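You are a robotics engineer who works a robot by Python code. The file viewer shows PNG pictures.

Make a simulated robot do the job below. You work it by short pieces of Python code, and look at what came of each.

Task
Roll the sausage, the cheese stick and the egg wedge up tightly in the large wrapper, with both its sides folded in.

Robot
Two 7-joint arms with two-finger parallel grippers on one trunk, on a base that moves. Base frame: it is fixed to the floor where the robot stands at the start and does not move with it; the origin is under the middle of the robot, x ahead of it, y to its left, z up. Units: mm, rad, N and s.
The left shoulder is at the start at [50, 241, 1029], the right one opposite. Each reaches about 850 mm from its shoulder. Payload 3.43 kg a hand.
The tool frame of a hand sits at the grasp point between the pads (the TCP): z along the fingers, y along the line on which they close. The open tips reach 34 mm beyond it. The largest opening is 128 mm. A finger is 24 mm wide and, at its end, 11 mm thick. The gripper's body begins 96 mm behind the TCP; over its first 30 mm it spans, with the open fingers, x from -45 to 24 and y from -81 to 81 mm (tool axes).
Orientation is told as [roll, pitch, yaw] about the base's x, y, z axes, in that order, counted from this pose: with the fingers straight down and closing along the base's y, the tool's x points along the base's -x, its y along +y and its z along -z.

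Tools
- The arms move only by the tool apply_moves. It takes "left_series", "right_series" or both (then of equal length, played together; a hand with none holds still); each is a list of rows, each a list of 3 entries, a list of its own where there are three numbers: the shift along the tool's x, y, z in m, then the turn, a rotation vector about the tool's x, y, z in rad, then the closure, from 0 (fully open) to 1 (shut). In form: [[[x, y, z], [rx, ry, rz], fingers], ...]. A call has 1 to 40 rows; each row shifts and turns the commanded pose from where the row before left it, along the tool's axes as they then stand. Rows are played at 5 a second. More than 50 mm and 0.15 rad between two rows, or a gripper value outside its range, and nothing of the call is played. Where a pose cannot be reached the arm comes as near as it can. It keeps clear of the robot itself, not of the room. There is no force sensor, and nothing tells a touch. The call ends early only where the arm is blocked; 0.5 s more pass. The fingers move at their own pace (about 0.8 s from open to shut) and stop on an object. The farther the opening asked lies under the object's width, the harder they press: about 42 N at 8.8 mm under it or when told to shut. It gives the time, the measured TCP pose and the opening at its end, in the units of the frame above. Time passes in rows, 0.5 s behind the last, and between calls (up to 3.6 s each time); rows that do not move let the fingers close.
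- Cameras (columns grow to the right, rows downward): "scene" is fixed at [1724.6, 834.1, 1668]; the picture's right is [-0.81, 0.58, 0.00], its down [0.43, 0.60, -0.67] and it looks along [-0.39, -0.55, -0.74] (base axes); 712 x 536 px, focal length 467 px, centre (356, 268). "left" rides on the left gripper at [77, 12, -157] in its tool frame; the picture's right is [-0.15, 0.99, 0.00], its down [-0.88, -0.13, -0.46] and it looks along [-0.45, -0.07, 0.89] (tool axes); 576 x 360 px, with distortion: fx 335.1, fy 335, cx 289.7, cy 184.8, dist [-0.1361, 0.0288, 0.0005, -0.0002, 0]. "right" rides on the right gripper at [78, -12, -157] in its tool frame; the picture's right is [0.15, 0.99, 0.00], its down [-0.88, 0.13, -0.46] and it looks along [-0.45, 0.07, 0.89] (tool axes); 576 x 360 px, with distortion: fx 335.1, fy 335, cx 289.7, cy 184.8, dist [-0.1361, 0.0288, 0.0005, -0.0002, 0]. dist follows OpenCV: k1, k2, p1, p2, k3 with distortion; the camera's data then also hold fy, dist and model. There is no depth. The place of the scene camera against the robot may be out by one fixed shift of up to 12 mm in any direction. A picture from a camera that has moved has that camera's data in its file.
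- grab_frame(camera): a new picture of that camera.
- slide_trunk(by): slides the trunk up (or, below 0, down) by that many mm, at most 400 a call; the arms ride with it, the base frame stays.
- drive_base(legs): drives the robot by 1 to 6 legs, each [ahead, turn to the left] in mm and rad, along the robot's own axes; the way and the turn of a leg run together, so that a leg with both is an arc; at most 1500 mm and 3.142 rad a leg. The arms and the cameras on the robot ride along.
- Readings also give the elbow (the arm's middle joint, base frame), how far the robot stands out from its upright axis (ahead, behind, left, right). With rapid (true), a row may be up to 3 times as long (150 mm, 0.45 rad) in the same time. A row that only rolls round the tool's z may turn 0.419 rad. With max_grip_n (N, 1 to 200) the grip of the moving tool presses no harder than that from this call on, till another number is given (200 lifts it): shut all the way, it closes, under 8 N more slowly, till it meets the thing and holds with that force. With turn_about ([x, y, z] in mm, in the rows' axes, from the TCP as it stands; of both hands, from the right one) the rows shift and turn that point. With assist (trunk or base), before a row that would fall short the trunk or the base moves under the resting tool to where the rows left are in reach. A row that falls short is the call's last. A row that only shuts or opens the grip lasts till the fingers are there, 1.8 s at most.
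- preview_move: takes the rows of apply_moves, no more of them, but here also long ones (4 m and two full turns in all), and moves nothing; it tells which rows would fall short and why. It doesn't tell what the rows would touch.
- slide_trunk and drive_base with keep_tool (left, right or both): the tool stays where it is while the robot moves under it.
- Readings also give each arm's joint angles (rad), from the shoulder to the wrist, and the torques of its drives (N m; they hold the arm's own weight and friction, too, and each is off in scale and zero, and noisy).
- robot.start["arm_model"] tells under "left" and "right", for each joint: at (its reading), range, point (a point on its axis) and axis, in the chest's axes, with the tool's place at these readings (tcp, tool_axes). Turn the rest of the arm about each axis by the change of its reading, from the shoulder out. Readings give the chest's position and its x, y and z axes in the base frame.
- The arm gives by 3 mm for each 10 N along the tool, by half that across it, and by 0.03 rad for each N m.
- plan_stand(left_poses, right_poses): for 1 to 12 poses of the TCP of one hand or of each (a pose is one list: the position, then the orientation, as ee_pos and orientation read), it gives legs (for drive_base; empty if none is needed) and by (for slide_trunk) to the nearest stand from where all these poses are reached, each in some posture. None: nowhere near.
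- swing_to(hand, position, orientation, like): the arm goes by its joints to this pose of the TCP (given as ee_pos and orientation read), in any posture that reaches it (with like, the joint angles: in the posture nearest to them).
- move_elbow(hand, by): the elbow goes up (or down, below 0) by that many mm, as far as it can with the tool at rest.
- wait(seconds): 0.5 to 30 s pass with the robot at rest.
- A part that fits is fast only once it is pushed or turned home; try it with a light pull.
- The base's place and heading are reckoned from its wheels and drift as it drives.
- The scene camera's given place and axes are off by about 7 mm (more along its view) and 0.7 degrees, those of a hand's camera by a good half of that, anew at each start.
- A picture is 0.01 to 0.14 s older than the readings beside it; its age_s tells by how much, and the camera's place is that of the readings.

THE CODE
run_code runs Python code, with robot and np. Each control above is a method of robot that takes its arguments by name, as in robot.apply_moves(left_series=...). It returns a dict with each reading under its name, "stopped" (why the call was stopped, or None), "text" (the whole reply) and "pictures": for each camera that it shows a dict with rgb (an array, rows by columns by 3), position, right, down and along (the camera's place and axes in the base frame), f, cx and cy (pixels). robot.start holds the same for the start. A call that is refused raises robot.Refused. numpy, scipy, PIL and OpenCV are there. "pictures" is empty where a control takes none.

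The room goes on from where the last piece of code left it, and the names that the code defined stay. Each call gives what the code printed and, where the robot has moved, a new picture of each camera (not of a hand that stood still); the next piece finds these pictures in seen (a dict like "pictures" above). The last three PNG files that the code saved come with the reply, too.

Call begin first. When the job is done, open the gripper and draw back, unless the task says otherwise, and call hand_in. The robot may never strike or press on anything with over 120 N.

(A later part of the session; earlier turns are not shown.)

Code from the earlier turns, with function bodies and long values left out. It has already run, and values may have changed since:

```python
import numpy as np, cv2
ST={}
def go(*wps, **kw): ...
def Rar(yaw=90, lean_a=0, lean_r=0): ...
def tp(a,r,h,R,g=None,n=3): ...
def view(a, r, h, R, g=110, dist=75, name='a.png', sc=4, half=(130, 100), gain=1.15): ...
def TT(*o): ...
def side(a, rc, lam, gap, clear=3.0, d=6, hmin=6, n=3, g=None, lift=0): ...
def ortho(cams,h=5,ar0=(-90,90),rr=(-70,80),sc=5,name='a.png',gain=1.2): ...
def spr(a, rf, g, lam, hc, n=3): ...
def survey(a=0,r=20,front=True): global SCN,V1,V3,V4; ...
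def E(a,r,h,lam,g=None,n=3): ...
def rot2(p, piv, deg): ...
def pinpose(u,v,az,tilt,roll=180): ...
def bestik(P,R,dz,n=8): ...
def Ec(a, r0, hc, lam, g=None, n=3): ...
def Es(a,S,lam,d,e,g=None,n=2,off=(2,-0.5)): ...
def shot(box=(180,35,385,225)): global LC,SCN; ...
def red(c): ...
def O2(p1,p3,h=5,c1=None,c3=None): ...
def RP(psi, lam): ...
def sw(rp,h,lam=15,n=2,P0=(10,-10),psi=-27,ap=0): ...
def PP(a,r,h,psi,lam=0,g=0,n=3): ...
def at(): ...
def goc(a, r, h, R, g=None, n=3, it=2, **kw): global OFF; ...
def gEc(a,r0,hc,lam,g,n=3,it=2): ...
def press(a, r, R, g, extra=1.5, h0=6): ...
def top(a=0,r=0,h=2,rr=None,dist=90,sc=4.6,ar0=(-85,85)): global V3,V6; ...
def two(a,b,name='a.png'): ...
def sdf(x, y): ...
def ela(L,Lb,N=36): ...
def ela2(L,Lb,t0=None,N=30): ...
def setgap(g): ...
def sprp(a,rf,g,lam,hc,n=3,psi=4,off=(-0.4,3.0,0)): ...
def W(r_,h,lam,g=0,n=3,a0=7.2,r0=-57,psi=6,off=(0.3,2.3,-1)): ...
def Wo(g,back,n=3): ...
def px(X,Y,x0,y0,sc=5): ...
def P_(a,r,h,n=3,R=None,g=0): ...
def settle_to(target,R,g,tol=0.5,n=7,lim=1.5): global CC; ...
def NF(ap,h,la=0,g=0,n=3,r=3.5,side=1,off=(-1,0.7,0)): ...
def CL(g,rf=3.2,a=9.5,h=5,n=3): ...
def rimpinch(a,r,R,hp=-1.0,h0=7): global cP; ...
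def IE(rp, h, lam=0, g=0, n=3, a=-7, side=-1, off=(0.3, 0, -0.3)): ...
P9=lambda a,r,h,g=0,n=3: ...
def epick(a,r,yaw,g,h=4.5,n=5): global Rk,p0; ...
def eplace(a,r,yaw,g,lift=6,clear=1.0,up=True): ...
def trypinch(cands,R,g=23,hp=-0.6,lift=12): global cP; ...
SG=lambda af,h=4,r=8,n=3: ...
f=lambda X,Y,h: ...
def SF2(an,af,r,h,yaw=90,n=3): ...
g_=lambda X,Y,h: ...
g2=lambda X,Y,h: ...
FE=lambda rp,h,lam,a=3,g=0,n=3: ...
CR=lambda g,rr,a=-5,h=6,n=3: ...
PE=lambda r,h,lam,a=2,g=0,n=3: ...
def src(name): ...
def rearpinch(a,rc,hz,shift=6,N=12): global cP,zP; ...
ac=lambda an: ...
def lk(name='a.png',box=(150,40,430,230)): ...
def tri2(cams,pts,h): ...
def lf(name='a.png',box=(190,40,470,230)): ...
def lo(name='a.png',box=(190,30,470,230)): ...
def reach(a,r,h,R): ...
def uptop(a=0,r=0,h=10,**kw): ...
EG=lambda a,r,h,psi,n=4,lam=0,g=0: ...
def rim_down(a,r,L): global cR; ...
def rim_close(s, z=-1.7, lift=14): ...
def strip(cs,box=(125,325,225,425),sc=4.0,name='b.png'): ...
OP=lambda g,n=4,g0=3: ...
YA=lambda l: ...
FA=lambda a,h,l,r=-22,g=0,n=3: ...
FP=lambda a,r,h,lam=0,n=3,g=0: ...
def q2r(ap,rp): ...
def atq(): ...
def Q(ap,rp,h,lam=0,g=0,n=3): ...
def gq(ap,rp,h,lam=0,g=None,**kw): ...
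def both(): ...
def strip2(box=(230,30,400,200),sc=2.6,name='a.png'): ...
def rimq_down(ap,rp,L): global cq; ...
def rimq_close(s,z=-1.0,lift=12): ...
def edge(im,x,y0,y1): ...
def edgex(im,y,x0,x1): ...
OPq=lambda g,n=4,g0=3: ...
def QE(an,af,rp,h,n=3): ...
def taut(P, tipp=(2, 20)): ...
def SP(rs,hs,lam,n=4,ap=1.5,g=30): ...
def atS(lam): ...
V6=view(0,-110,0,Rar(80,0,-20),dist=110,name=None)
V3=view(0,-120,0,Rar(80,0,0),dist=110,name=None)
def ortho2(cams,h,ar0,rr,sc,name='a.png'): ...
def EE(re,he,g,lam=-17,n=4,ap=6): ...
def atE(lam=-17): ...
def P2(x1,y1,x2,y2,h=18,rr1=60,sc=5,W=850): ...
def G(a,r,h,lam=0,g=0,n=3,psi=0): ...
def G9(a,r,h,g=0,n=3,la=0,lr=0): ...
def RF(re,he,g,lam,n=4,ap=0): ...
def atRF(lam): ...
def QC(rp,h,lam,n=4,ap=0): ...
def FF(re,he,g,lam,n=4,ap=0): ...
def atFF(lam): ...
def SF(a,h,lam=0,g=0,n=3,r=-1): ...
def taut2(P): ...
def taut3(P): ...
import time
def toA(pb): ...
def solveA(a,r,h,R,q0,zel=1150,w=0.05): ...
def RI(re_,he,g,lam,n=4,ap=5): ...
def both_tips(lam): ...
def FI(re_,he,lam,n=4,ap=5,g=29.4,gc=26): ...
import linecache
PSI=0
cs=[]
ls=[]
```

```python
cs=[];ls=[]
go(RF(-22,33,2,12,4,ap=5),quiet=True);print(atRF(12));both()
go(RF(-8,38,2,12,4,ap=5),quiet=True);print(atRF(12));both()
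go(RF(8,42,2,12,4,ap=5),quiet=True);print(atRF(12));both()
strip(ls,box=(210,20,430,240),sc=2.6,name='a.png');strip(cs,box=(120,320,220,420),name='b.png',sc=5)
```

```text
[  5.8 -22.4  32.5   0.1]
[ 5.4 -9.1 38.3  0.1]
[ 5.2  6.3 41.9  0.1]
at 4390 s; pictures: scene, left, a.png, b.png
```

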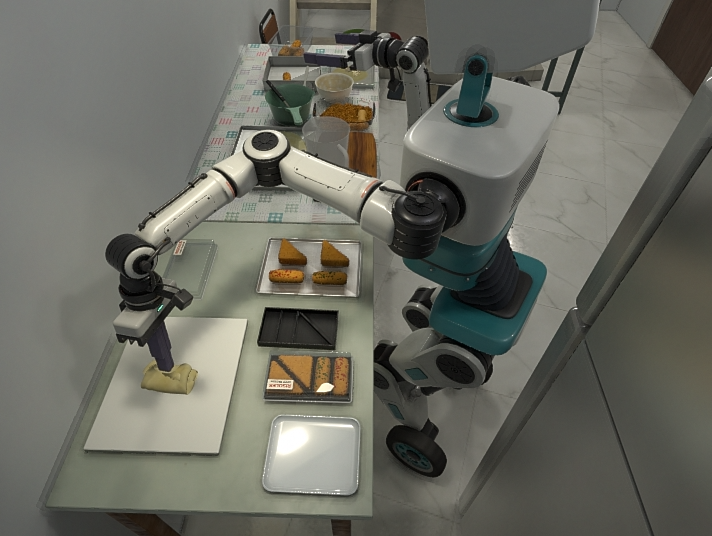

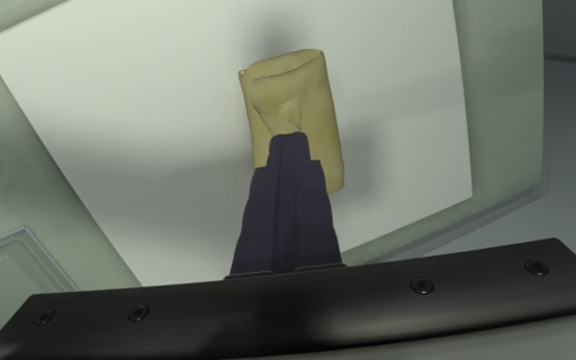

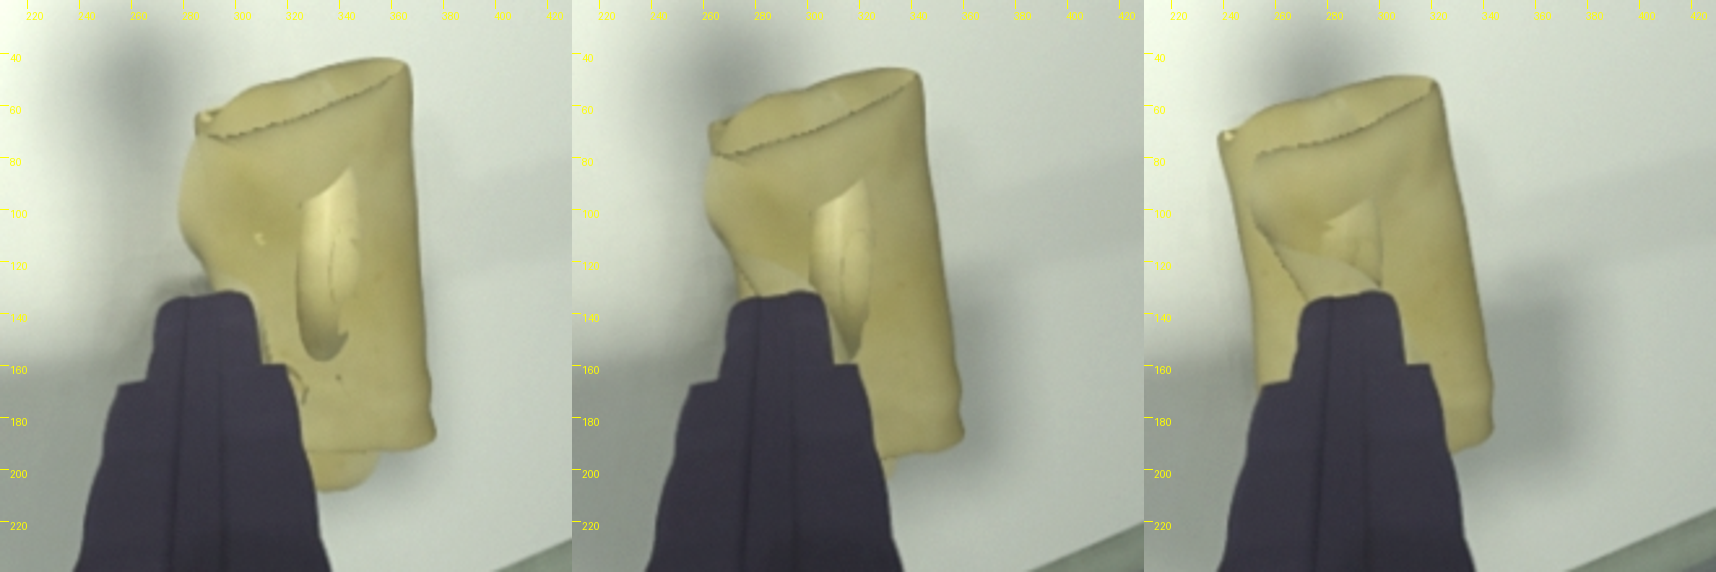

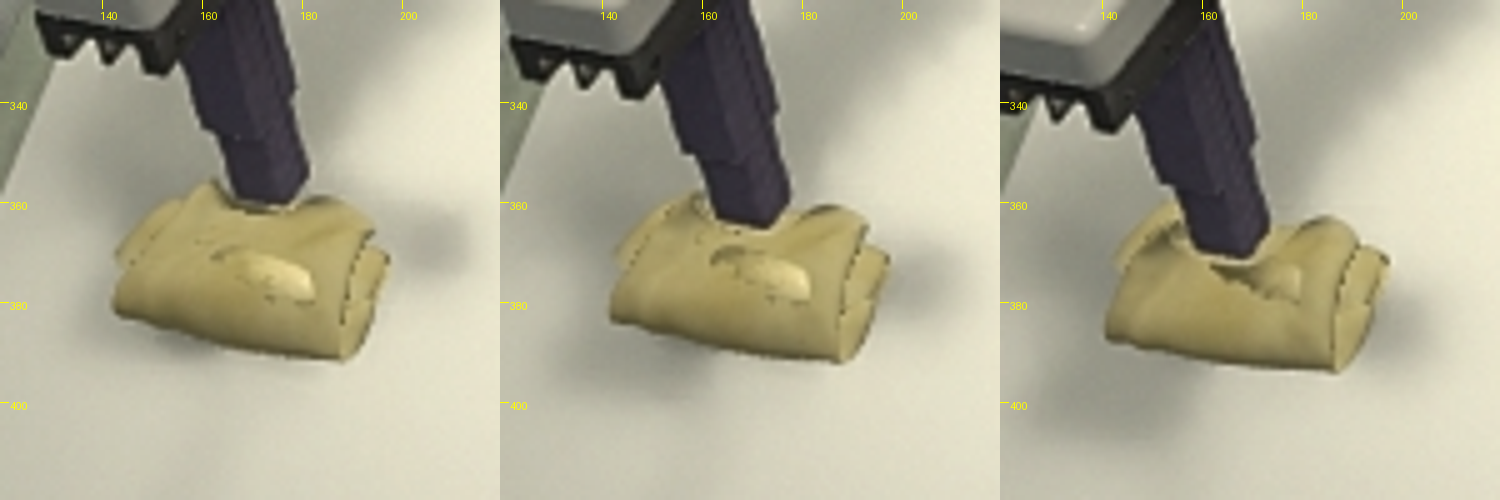

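```python
cs=[];ls=[]
go(RF(24,38,2,10,4,ap=5),quiet=True);print(atRF(10));both()
go(RF(40,33,2,6,4,ap=5),quiet=True);print(atRF(6));both()
go(RF(56,26,2,2,4,ap=5),quiet=True);print(atRF(2));both()
strip(ls,box=(150,20,370,240),sc=2.6,name='a.png');strip(cs,box=(110,330,210,430),name='b.png',sc=5)
```

```text
[ 5.4 23.6 37.5  0.1]
[ 5.8 38.8 31.5  0.1]
[ 5.  54.1 25.7  0.1]
at 4394 s; pictures: scene, left, a.png, b.png
```

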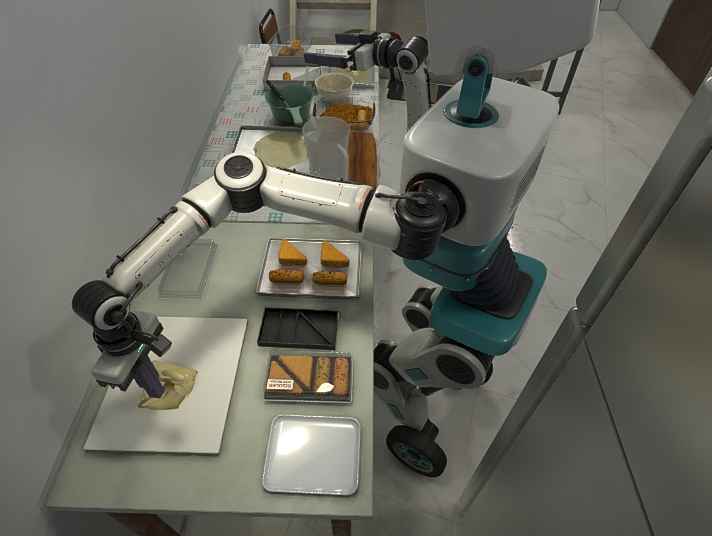

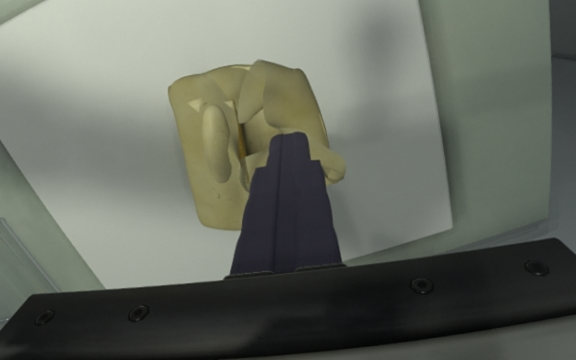

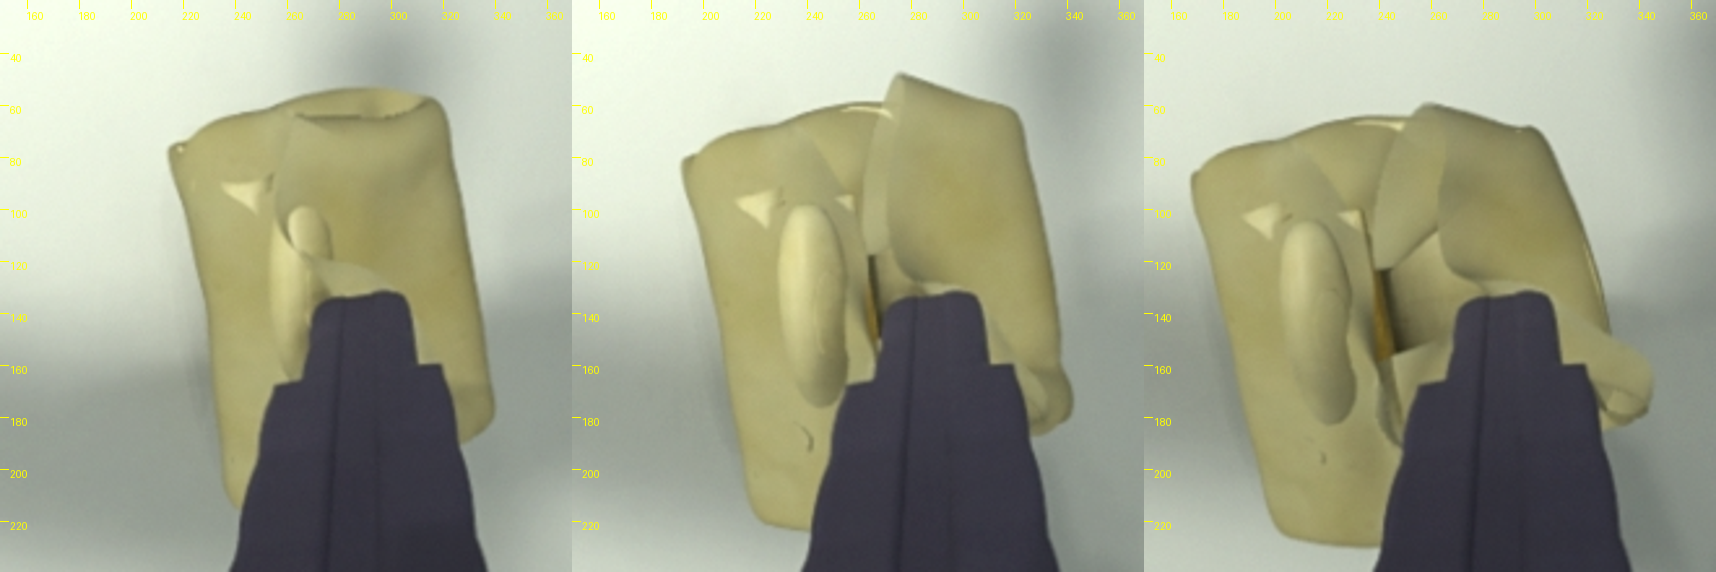

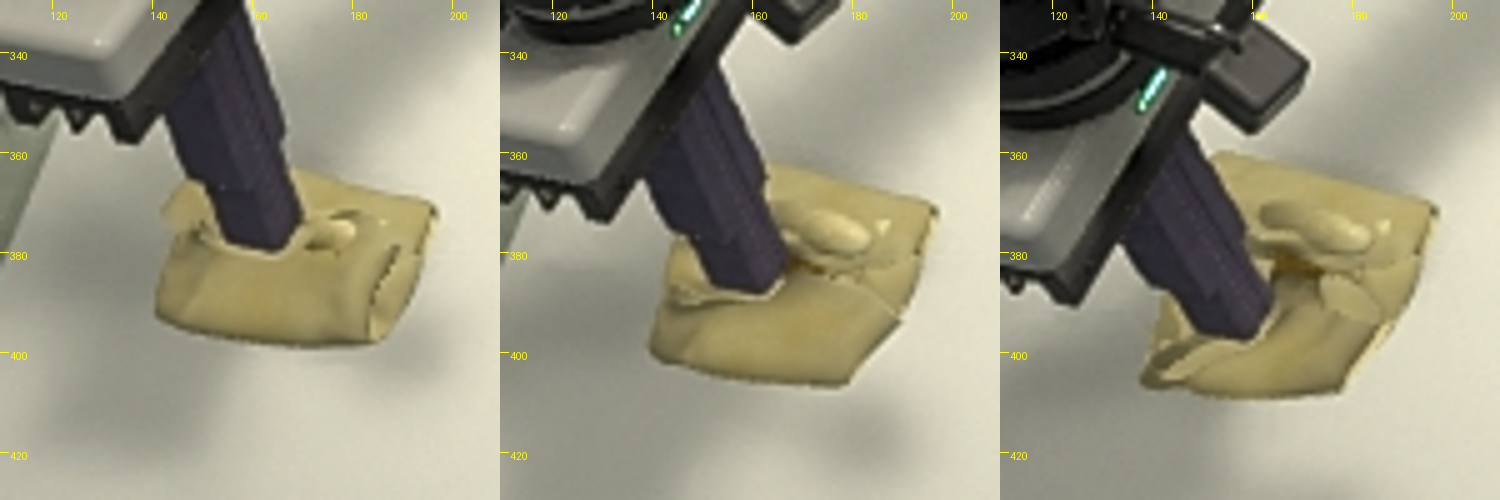

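```python
cs=[];ls=[]
go(RF(74,24,2,-2,4,ap=5),quiet=True);print(atRF(-2));both()
go(RF(92,17,2,-5,4,ap=5),quiet=True);print(atRF(-5));both()
go(RF(108,18,2,-5,4,ap=5),RF(112,45,2,-5,4,ap=5),quiet=True);print(atRF(-5));both()
strip(ls,box=(90,20,370,260),sc=2.1,name='c.png');strip(cs,box=(105,335,215,445),name='b.png',sc=4.6)
uptop(4,25,h=10,rr=(-50,115),ar0=(-75,75),sc=5)
```

```text
[ 4.4 73.1 23.7  0.1]
[ 4.8 90.9 15.6  0.1]
[  4.7 110.5  45.4   0.1]
at 4405 s; pictures: scene, left, c.png, b.png, a.png
```

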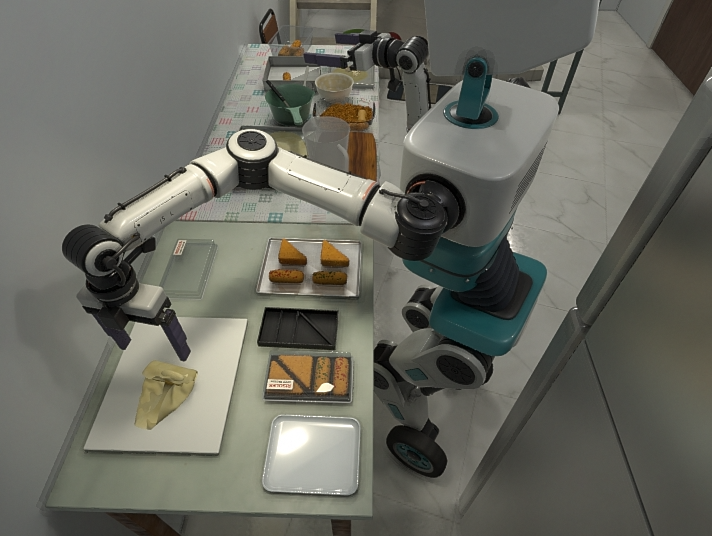

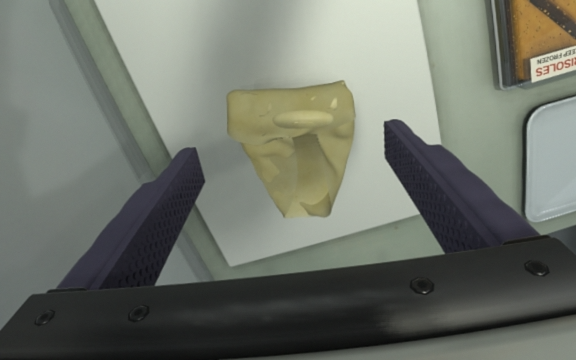

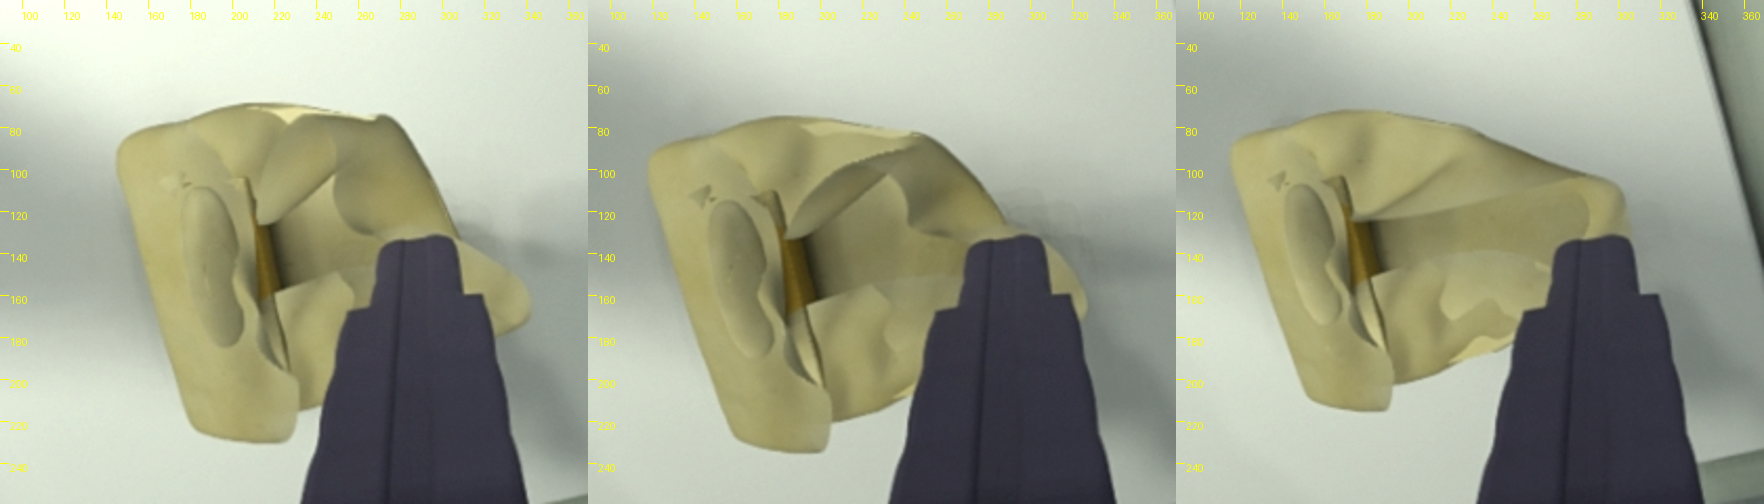

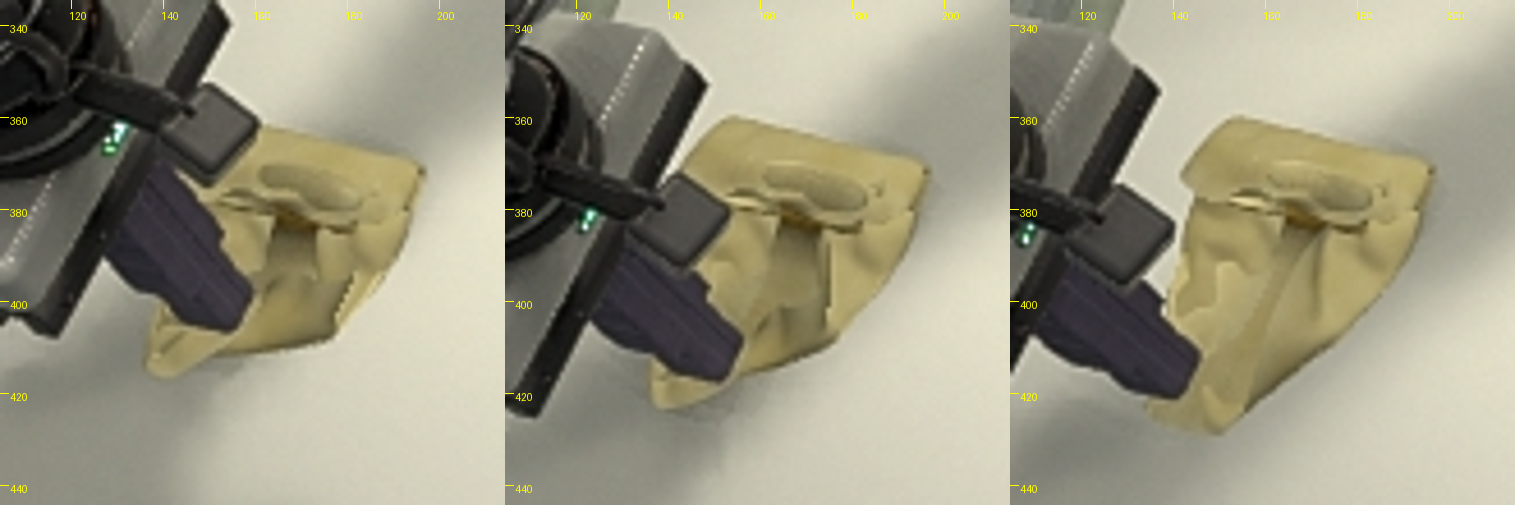

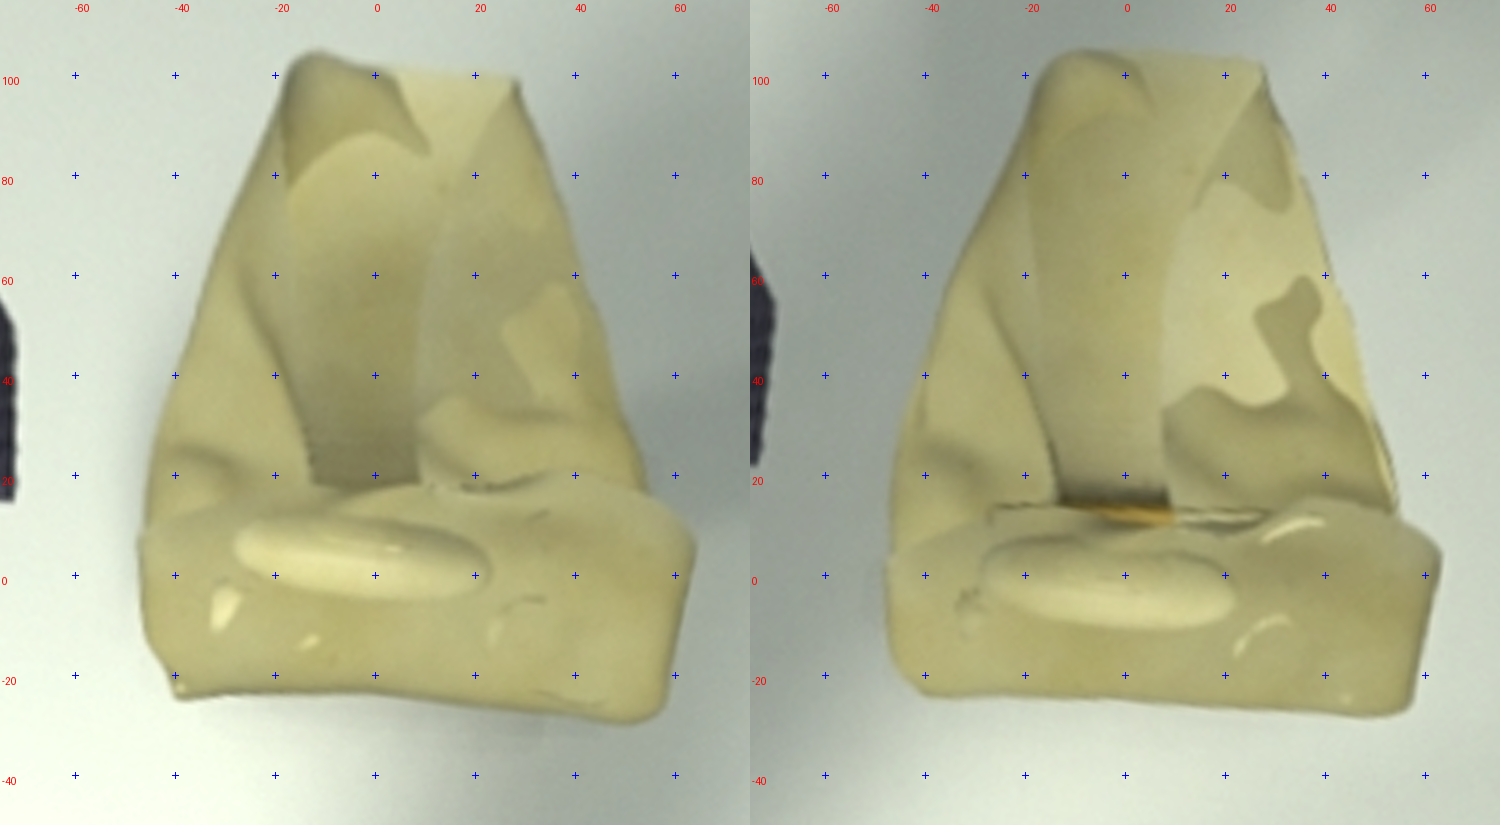

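```python
T3_,T6_=V3,V6
go(tp(4,20,95,Rar(0,0,0),100,7),quiet=True,astep=0.14)
R1=view(5,10,10,Rar(0,0,-38),g=110,dist=50,name='a.png',sc=5,half=(90,100))
print(ST['left_elbow'])
go(tp(4,20,95,Rar(0,0,0),100,7),quiet=True,astep=0.14)
ortho([T3_,T6_],h=14,rr=(-35,45),ar0=(-55,70),sc=7,name='b.png')
```

```text
[1610.3, 354.4, 1106.1]
at 4412 s; pictures: scene, left, a.png, b.png
```

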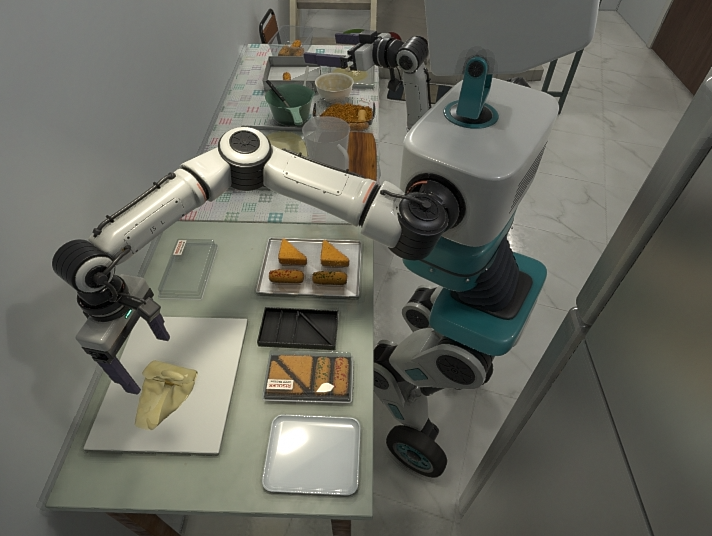

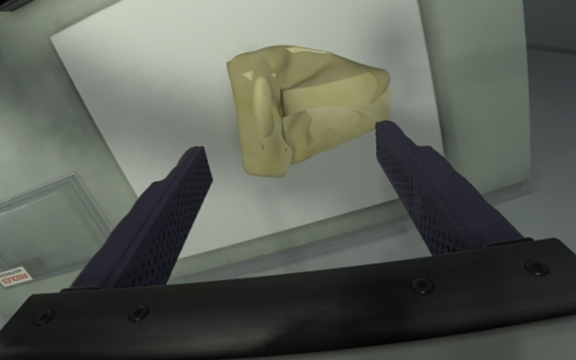

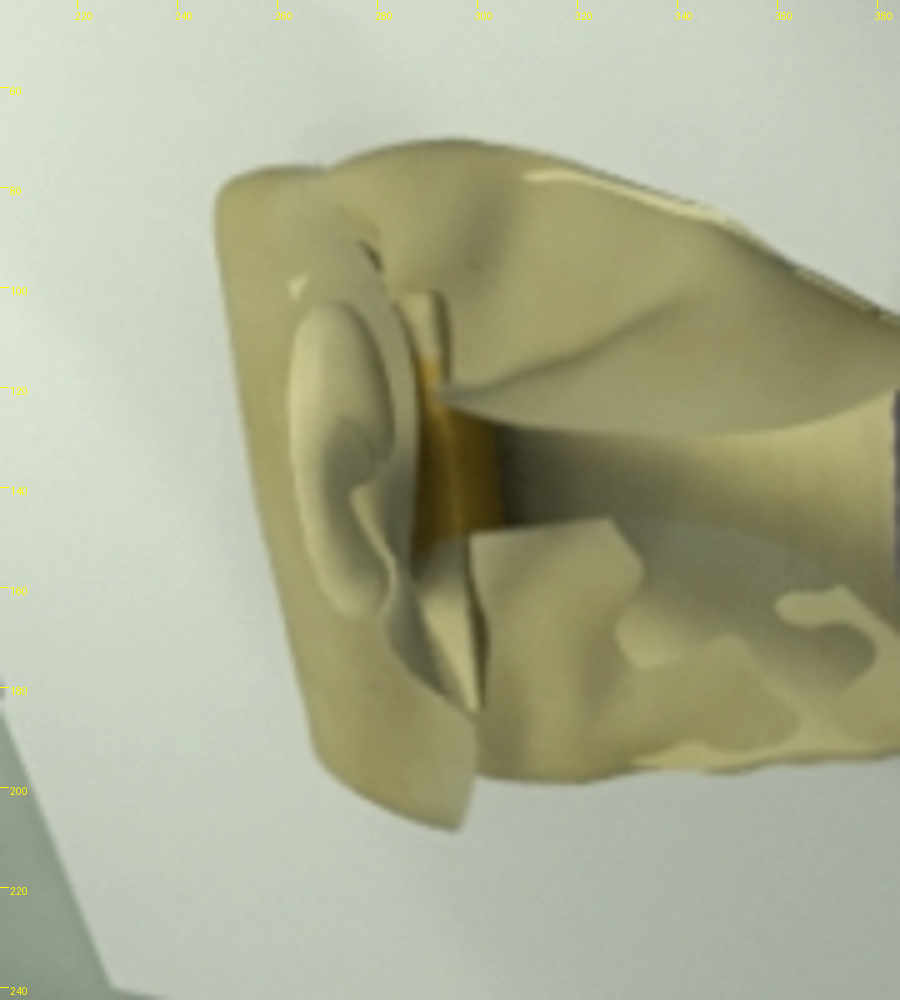

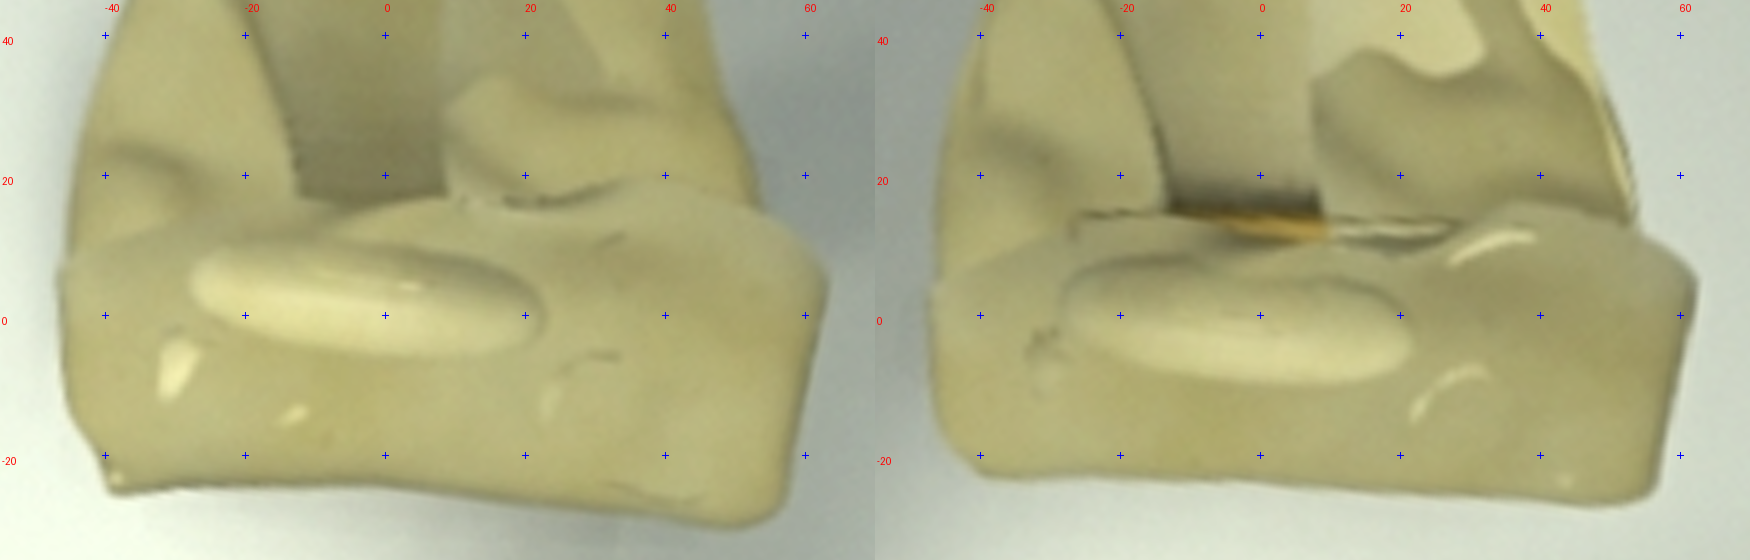

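```python
O=np.array([0.,0.]);PSI=0;L=-5
go(tp(-1,31,70,RP(PSI,L),3,6),quiet=True,astep=0.14,max_grip_n=200);setgap(3)
gq(-1,31,30,L,3,n=4,it=2)
cs=[];ls=[]
gq(-1,30.5,12,L,3,n=4,it=2);both()
for hh in (6,3,1):
    go(Q(-1,30.5,hh,L,3,2),quiet=True);print(hh,atq(),ST['left_finger_gap'])
both()
strip(ls,box=(170,40,400,260),sc=3.2,name='a.png');strip(cs,box=(115,335,215,435),name='b.png',sc=6)
```

```text
gap set 3.4
at [-1.6 31.3 30.3] off [2.1 1.8 3.9] gap 3.4
 q [-1.6 31.3 30.3]
at [-1.6 30.3 12.6] off [2.3 1.5 1.9] gap 3.4
 q [-1.6 30.3 12.6]
6 [ 0.4 30.9  5.4] 3.4
3 [-0.9 30.2  2.5] 3.4
1 [-0.8 30.8  3.1] 1.9
at 4420 s; pictures: scene, left, a.png, b.png
```

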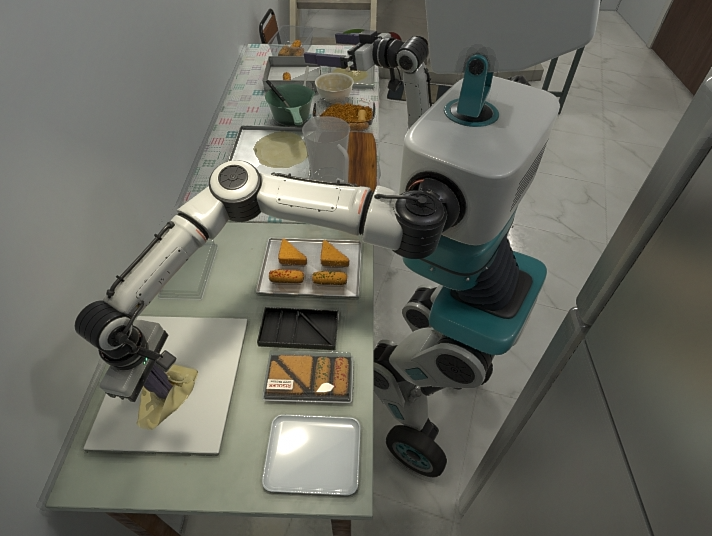

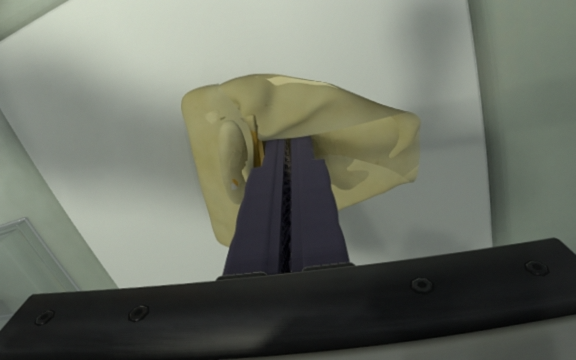

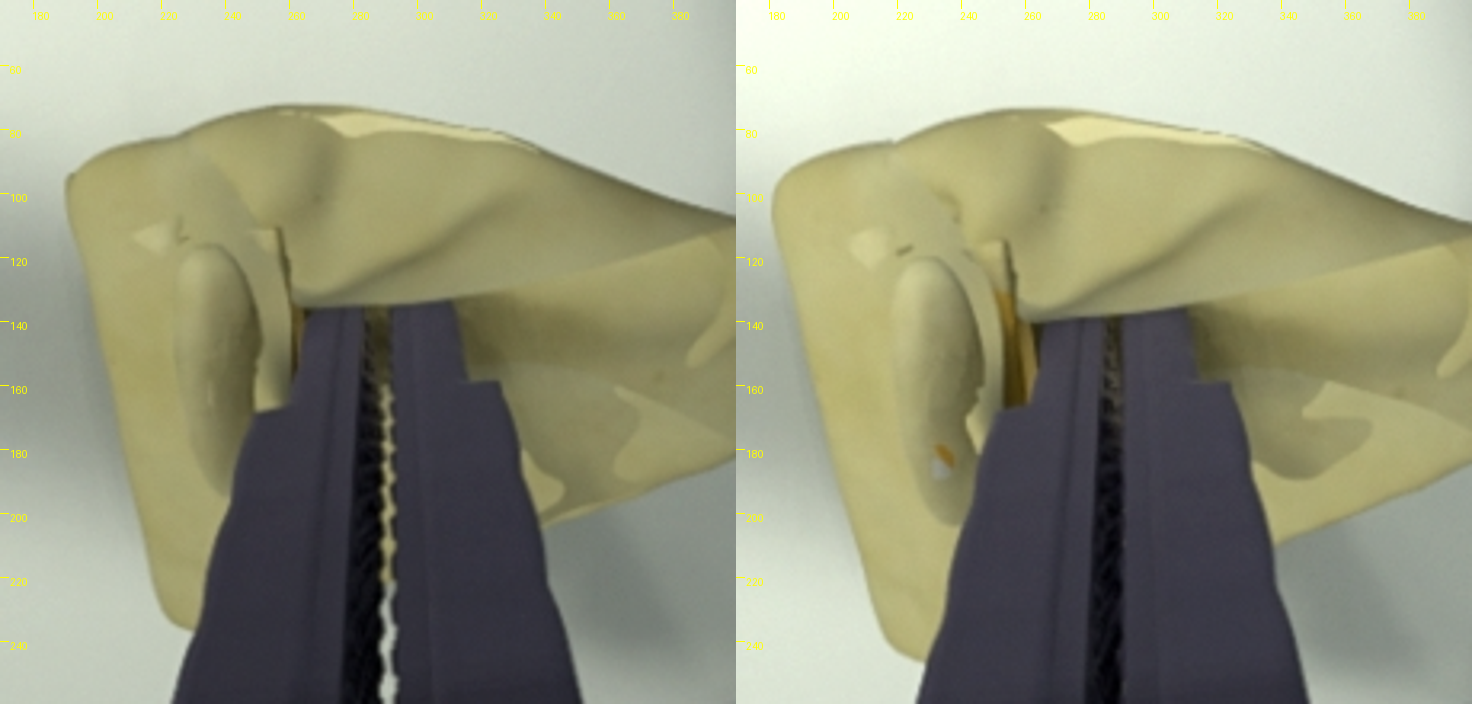

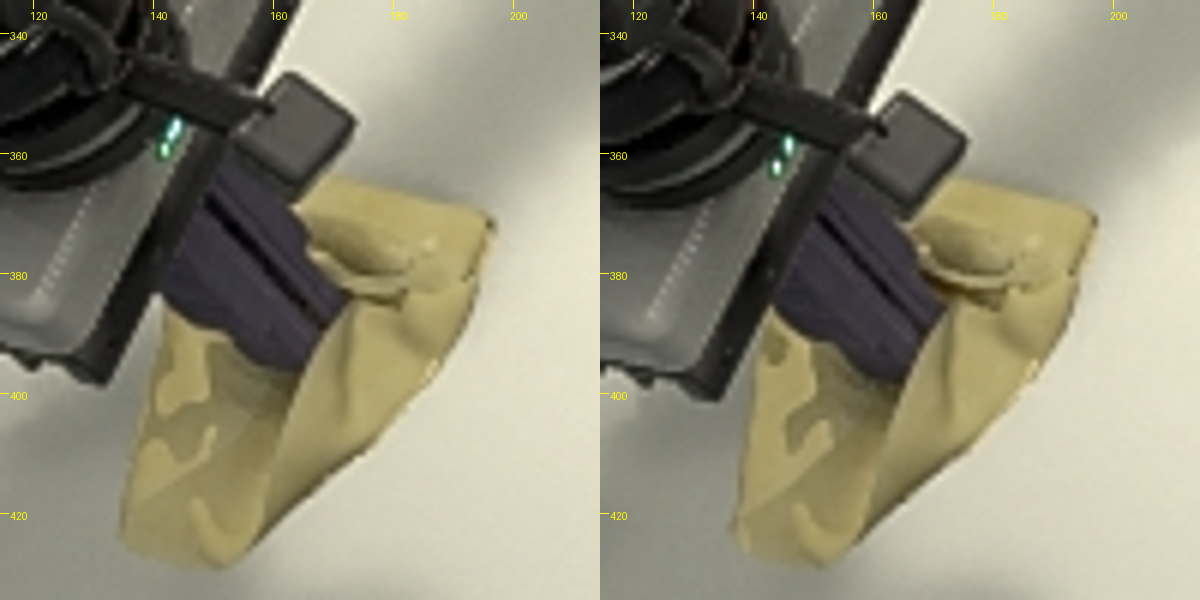

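```python
OPn=lambda g,n=4,g0=3: Q(-1,30.5-(g-g0)/2,0.8+(g-g0)/2*0.087,L,g,n)
cs=[];ls=[]
for g in (9,14):
    go(OPn(g),quiet=True,max_grip_n=200);print(atq(),ST['left_finger_gap']);both()
strip(ls,box=(150,40,380,260),sc=3.2,name='a.png');strip(cs,box=(115,335,215,435),name='b.png',sc=6)
```

```text
[-1.5 27.8  2.6] 7.4
[ 0.1 25.3  2.5] 13.2
at 4422 s; pictures: scene, left, a.png, b.png
```

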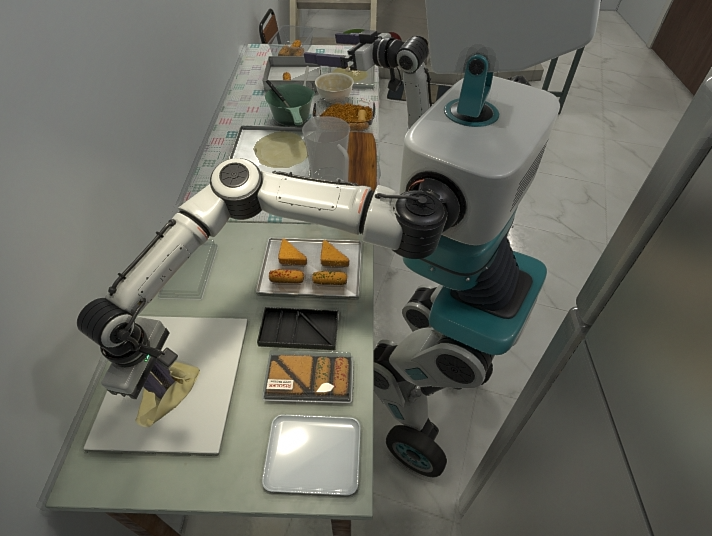

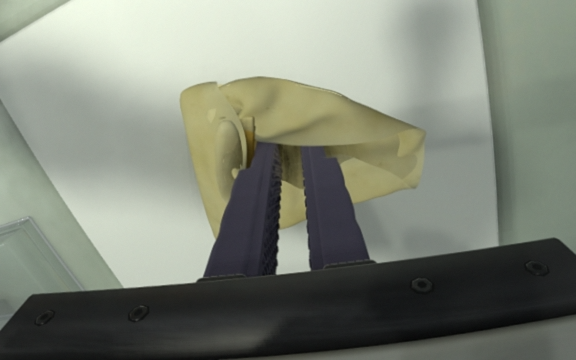

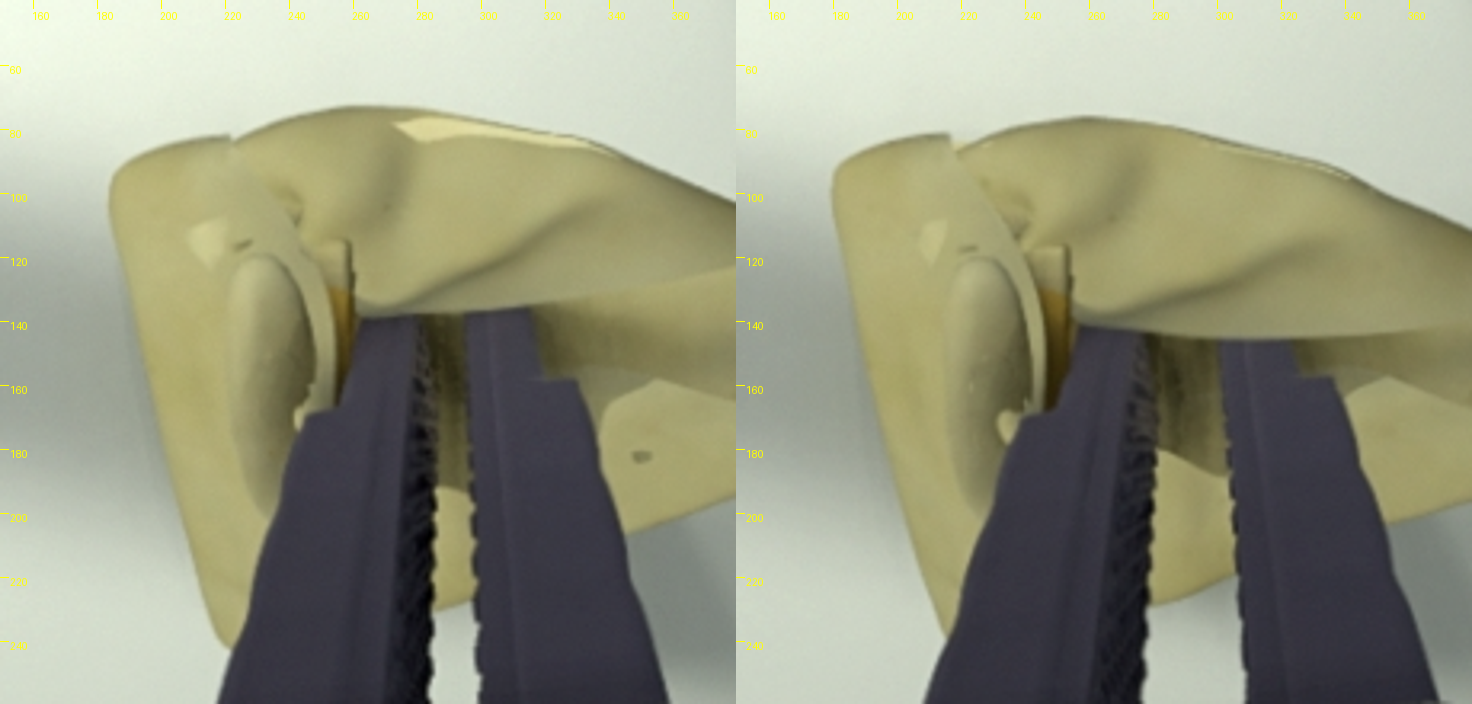

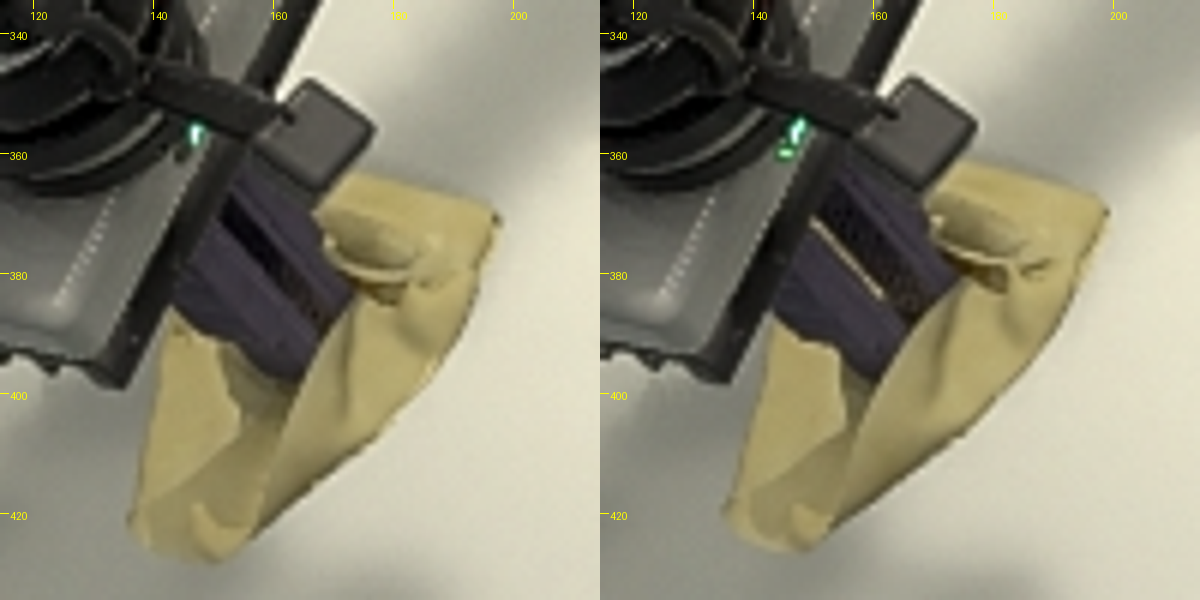

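```python
cs=[];ls=[]
go(Q(-1,25,6,L,14,3),quiet=True,max_grip_n=200);print(atq(),ST['left_finger_gap']);both()
go(Q(-1,28,14,L,14,3),Q(-1,30,45,L,14,4),quiet=True);both()
strip(ls,box=(150,40,440,260),sc=2.8,name='b.png')
uptop(4,25,h=10,rr=(-50,115),ar0=(-75,75),sc=5)
```

```text
[ 0.2 24.1  6.7] 13.8
at 4431 s; pictures: scene, left, b.png, a.png
```

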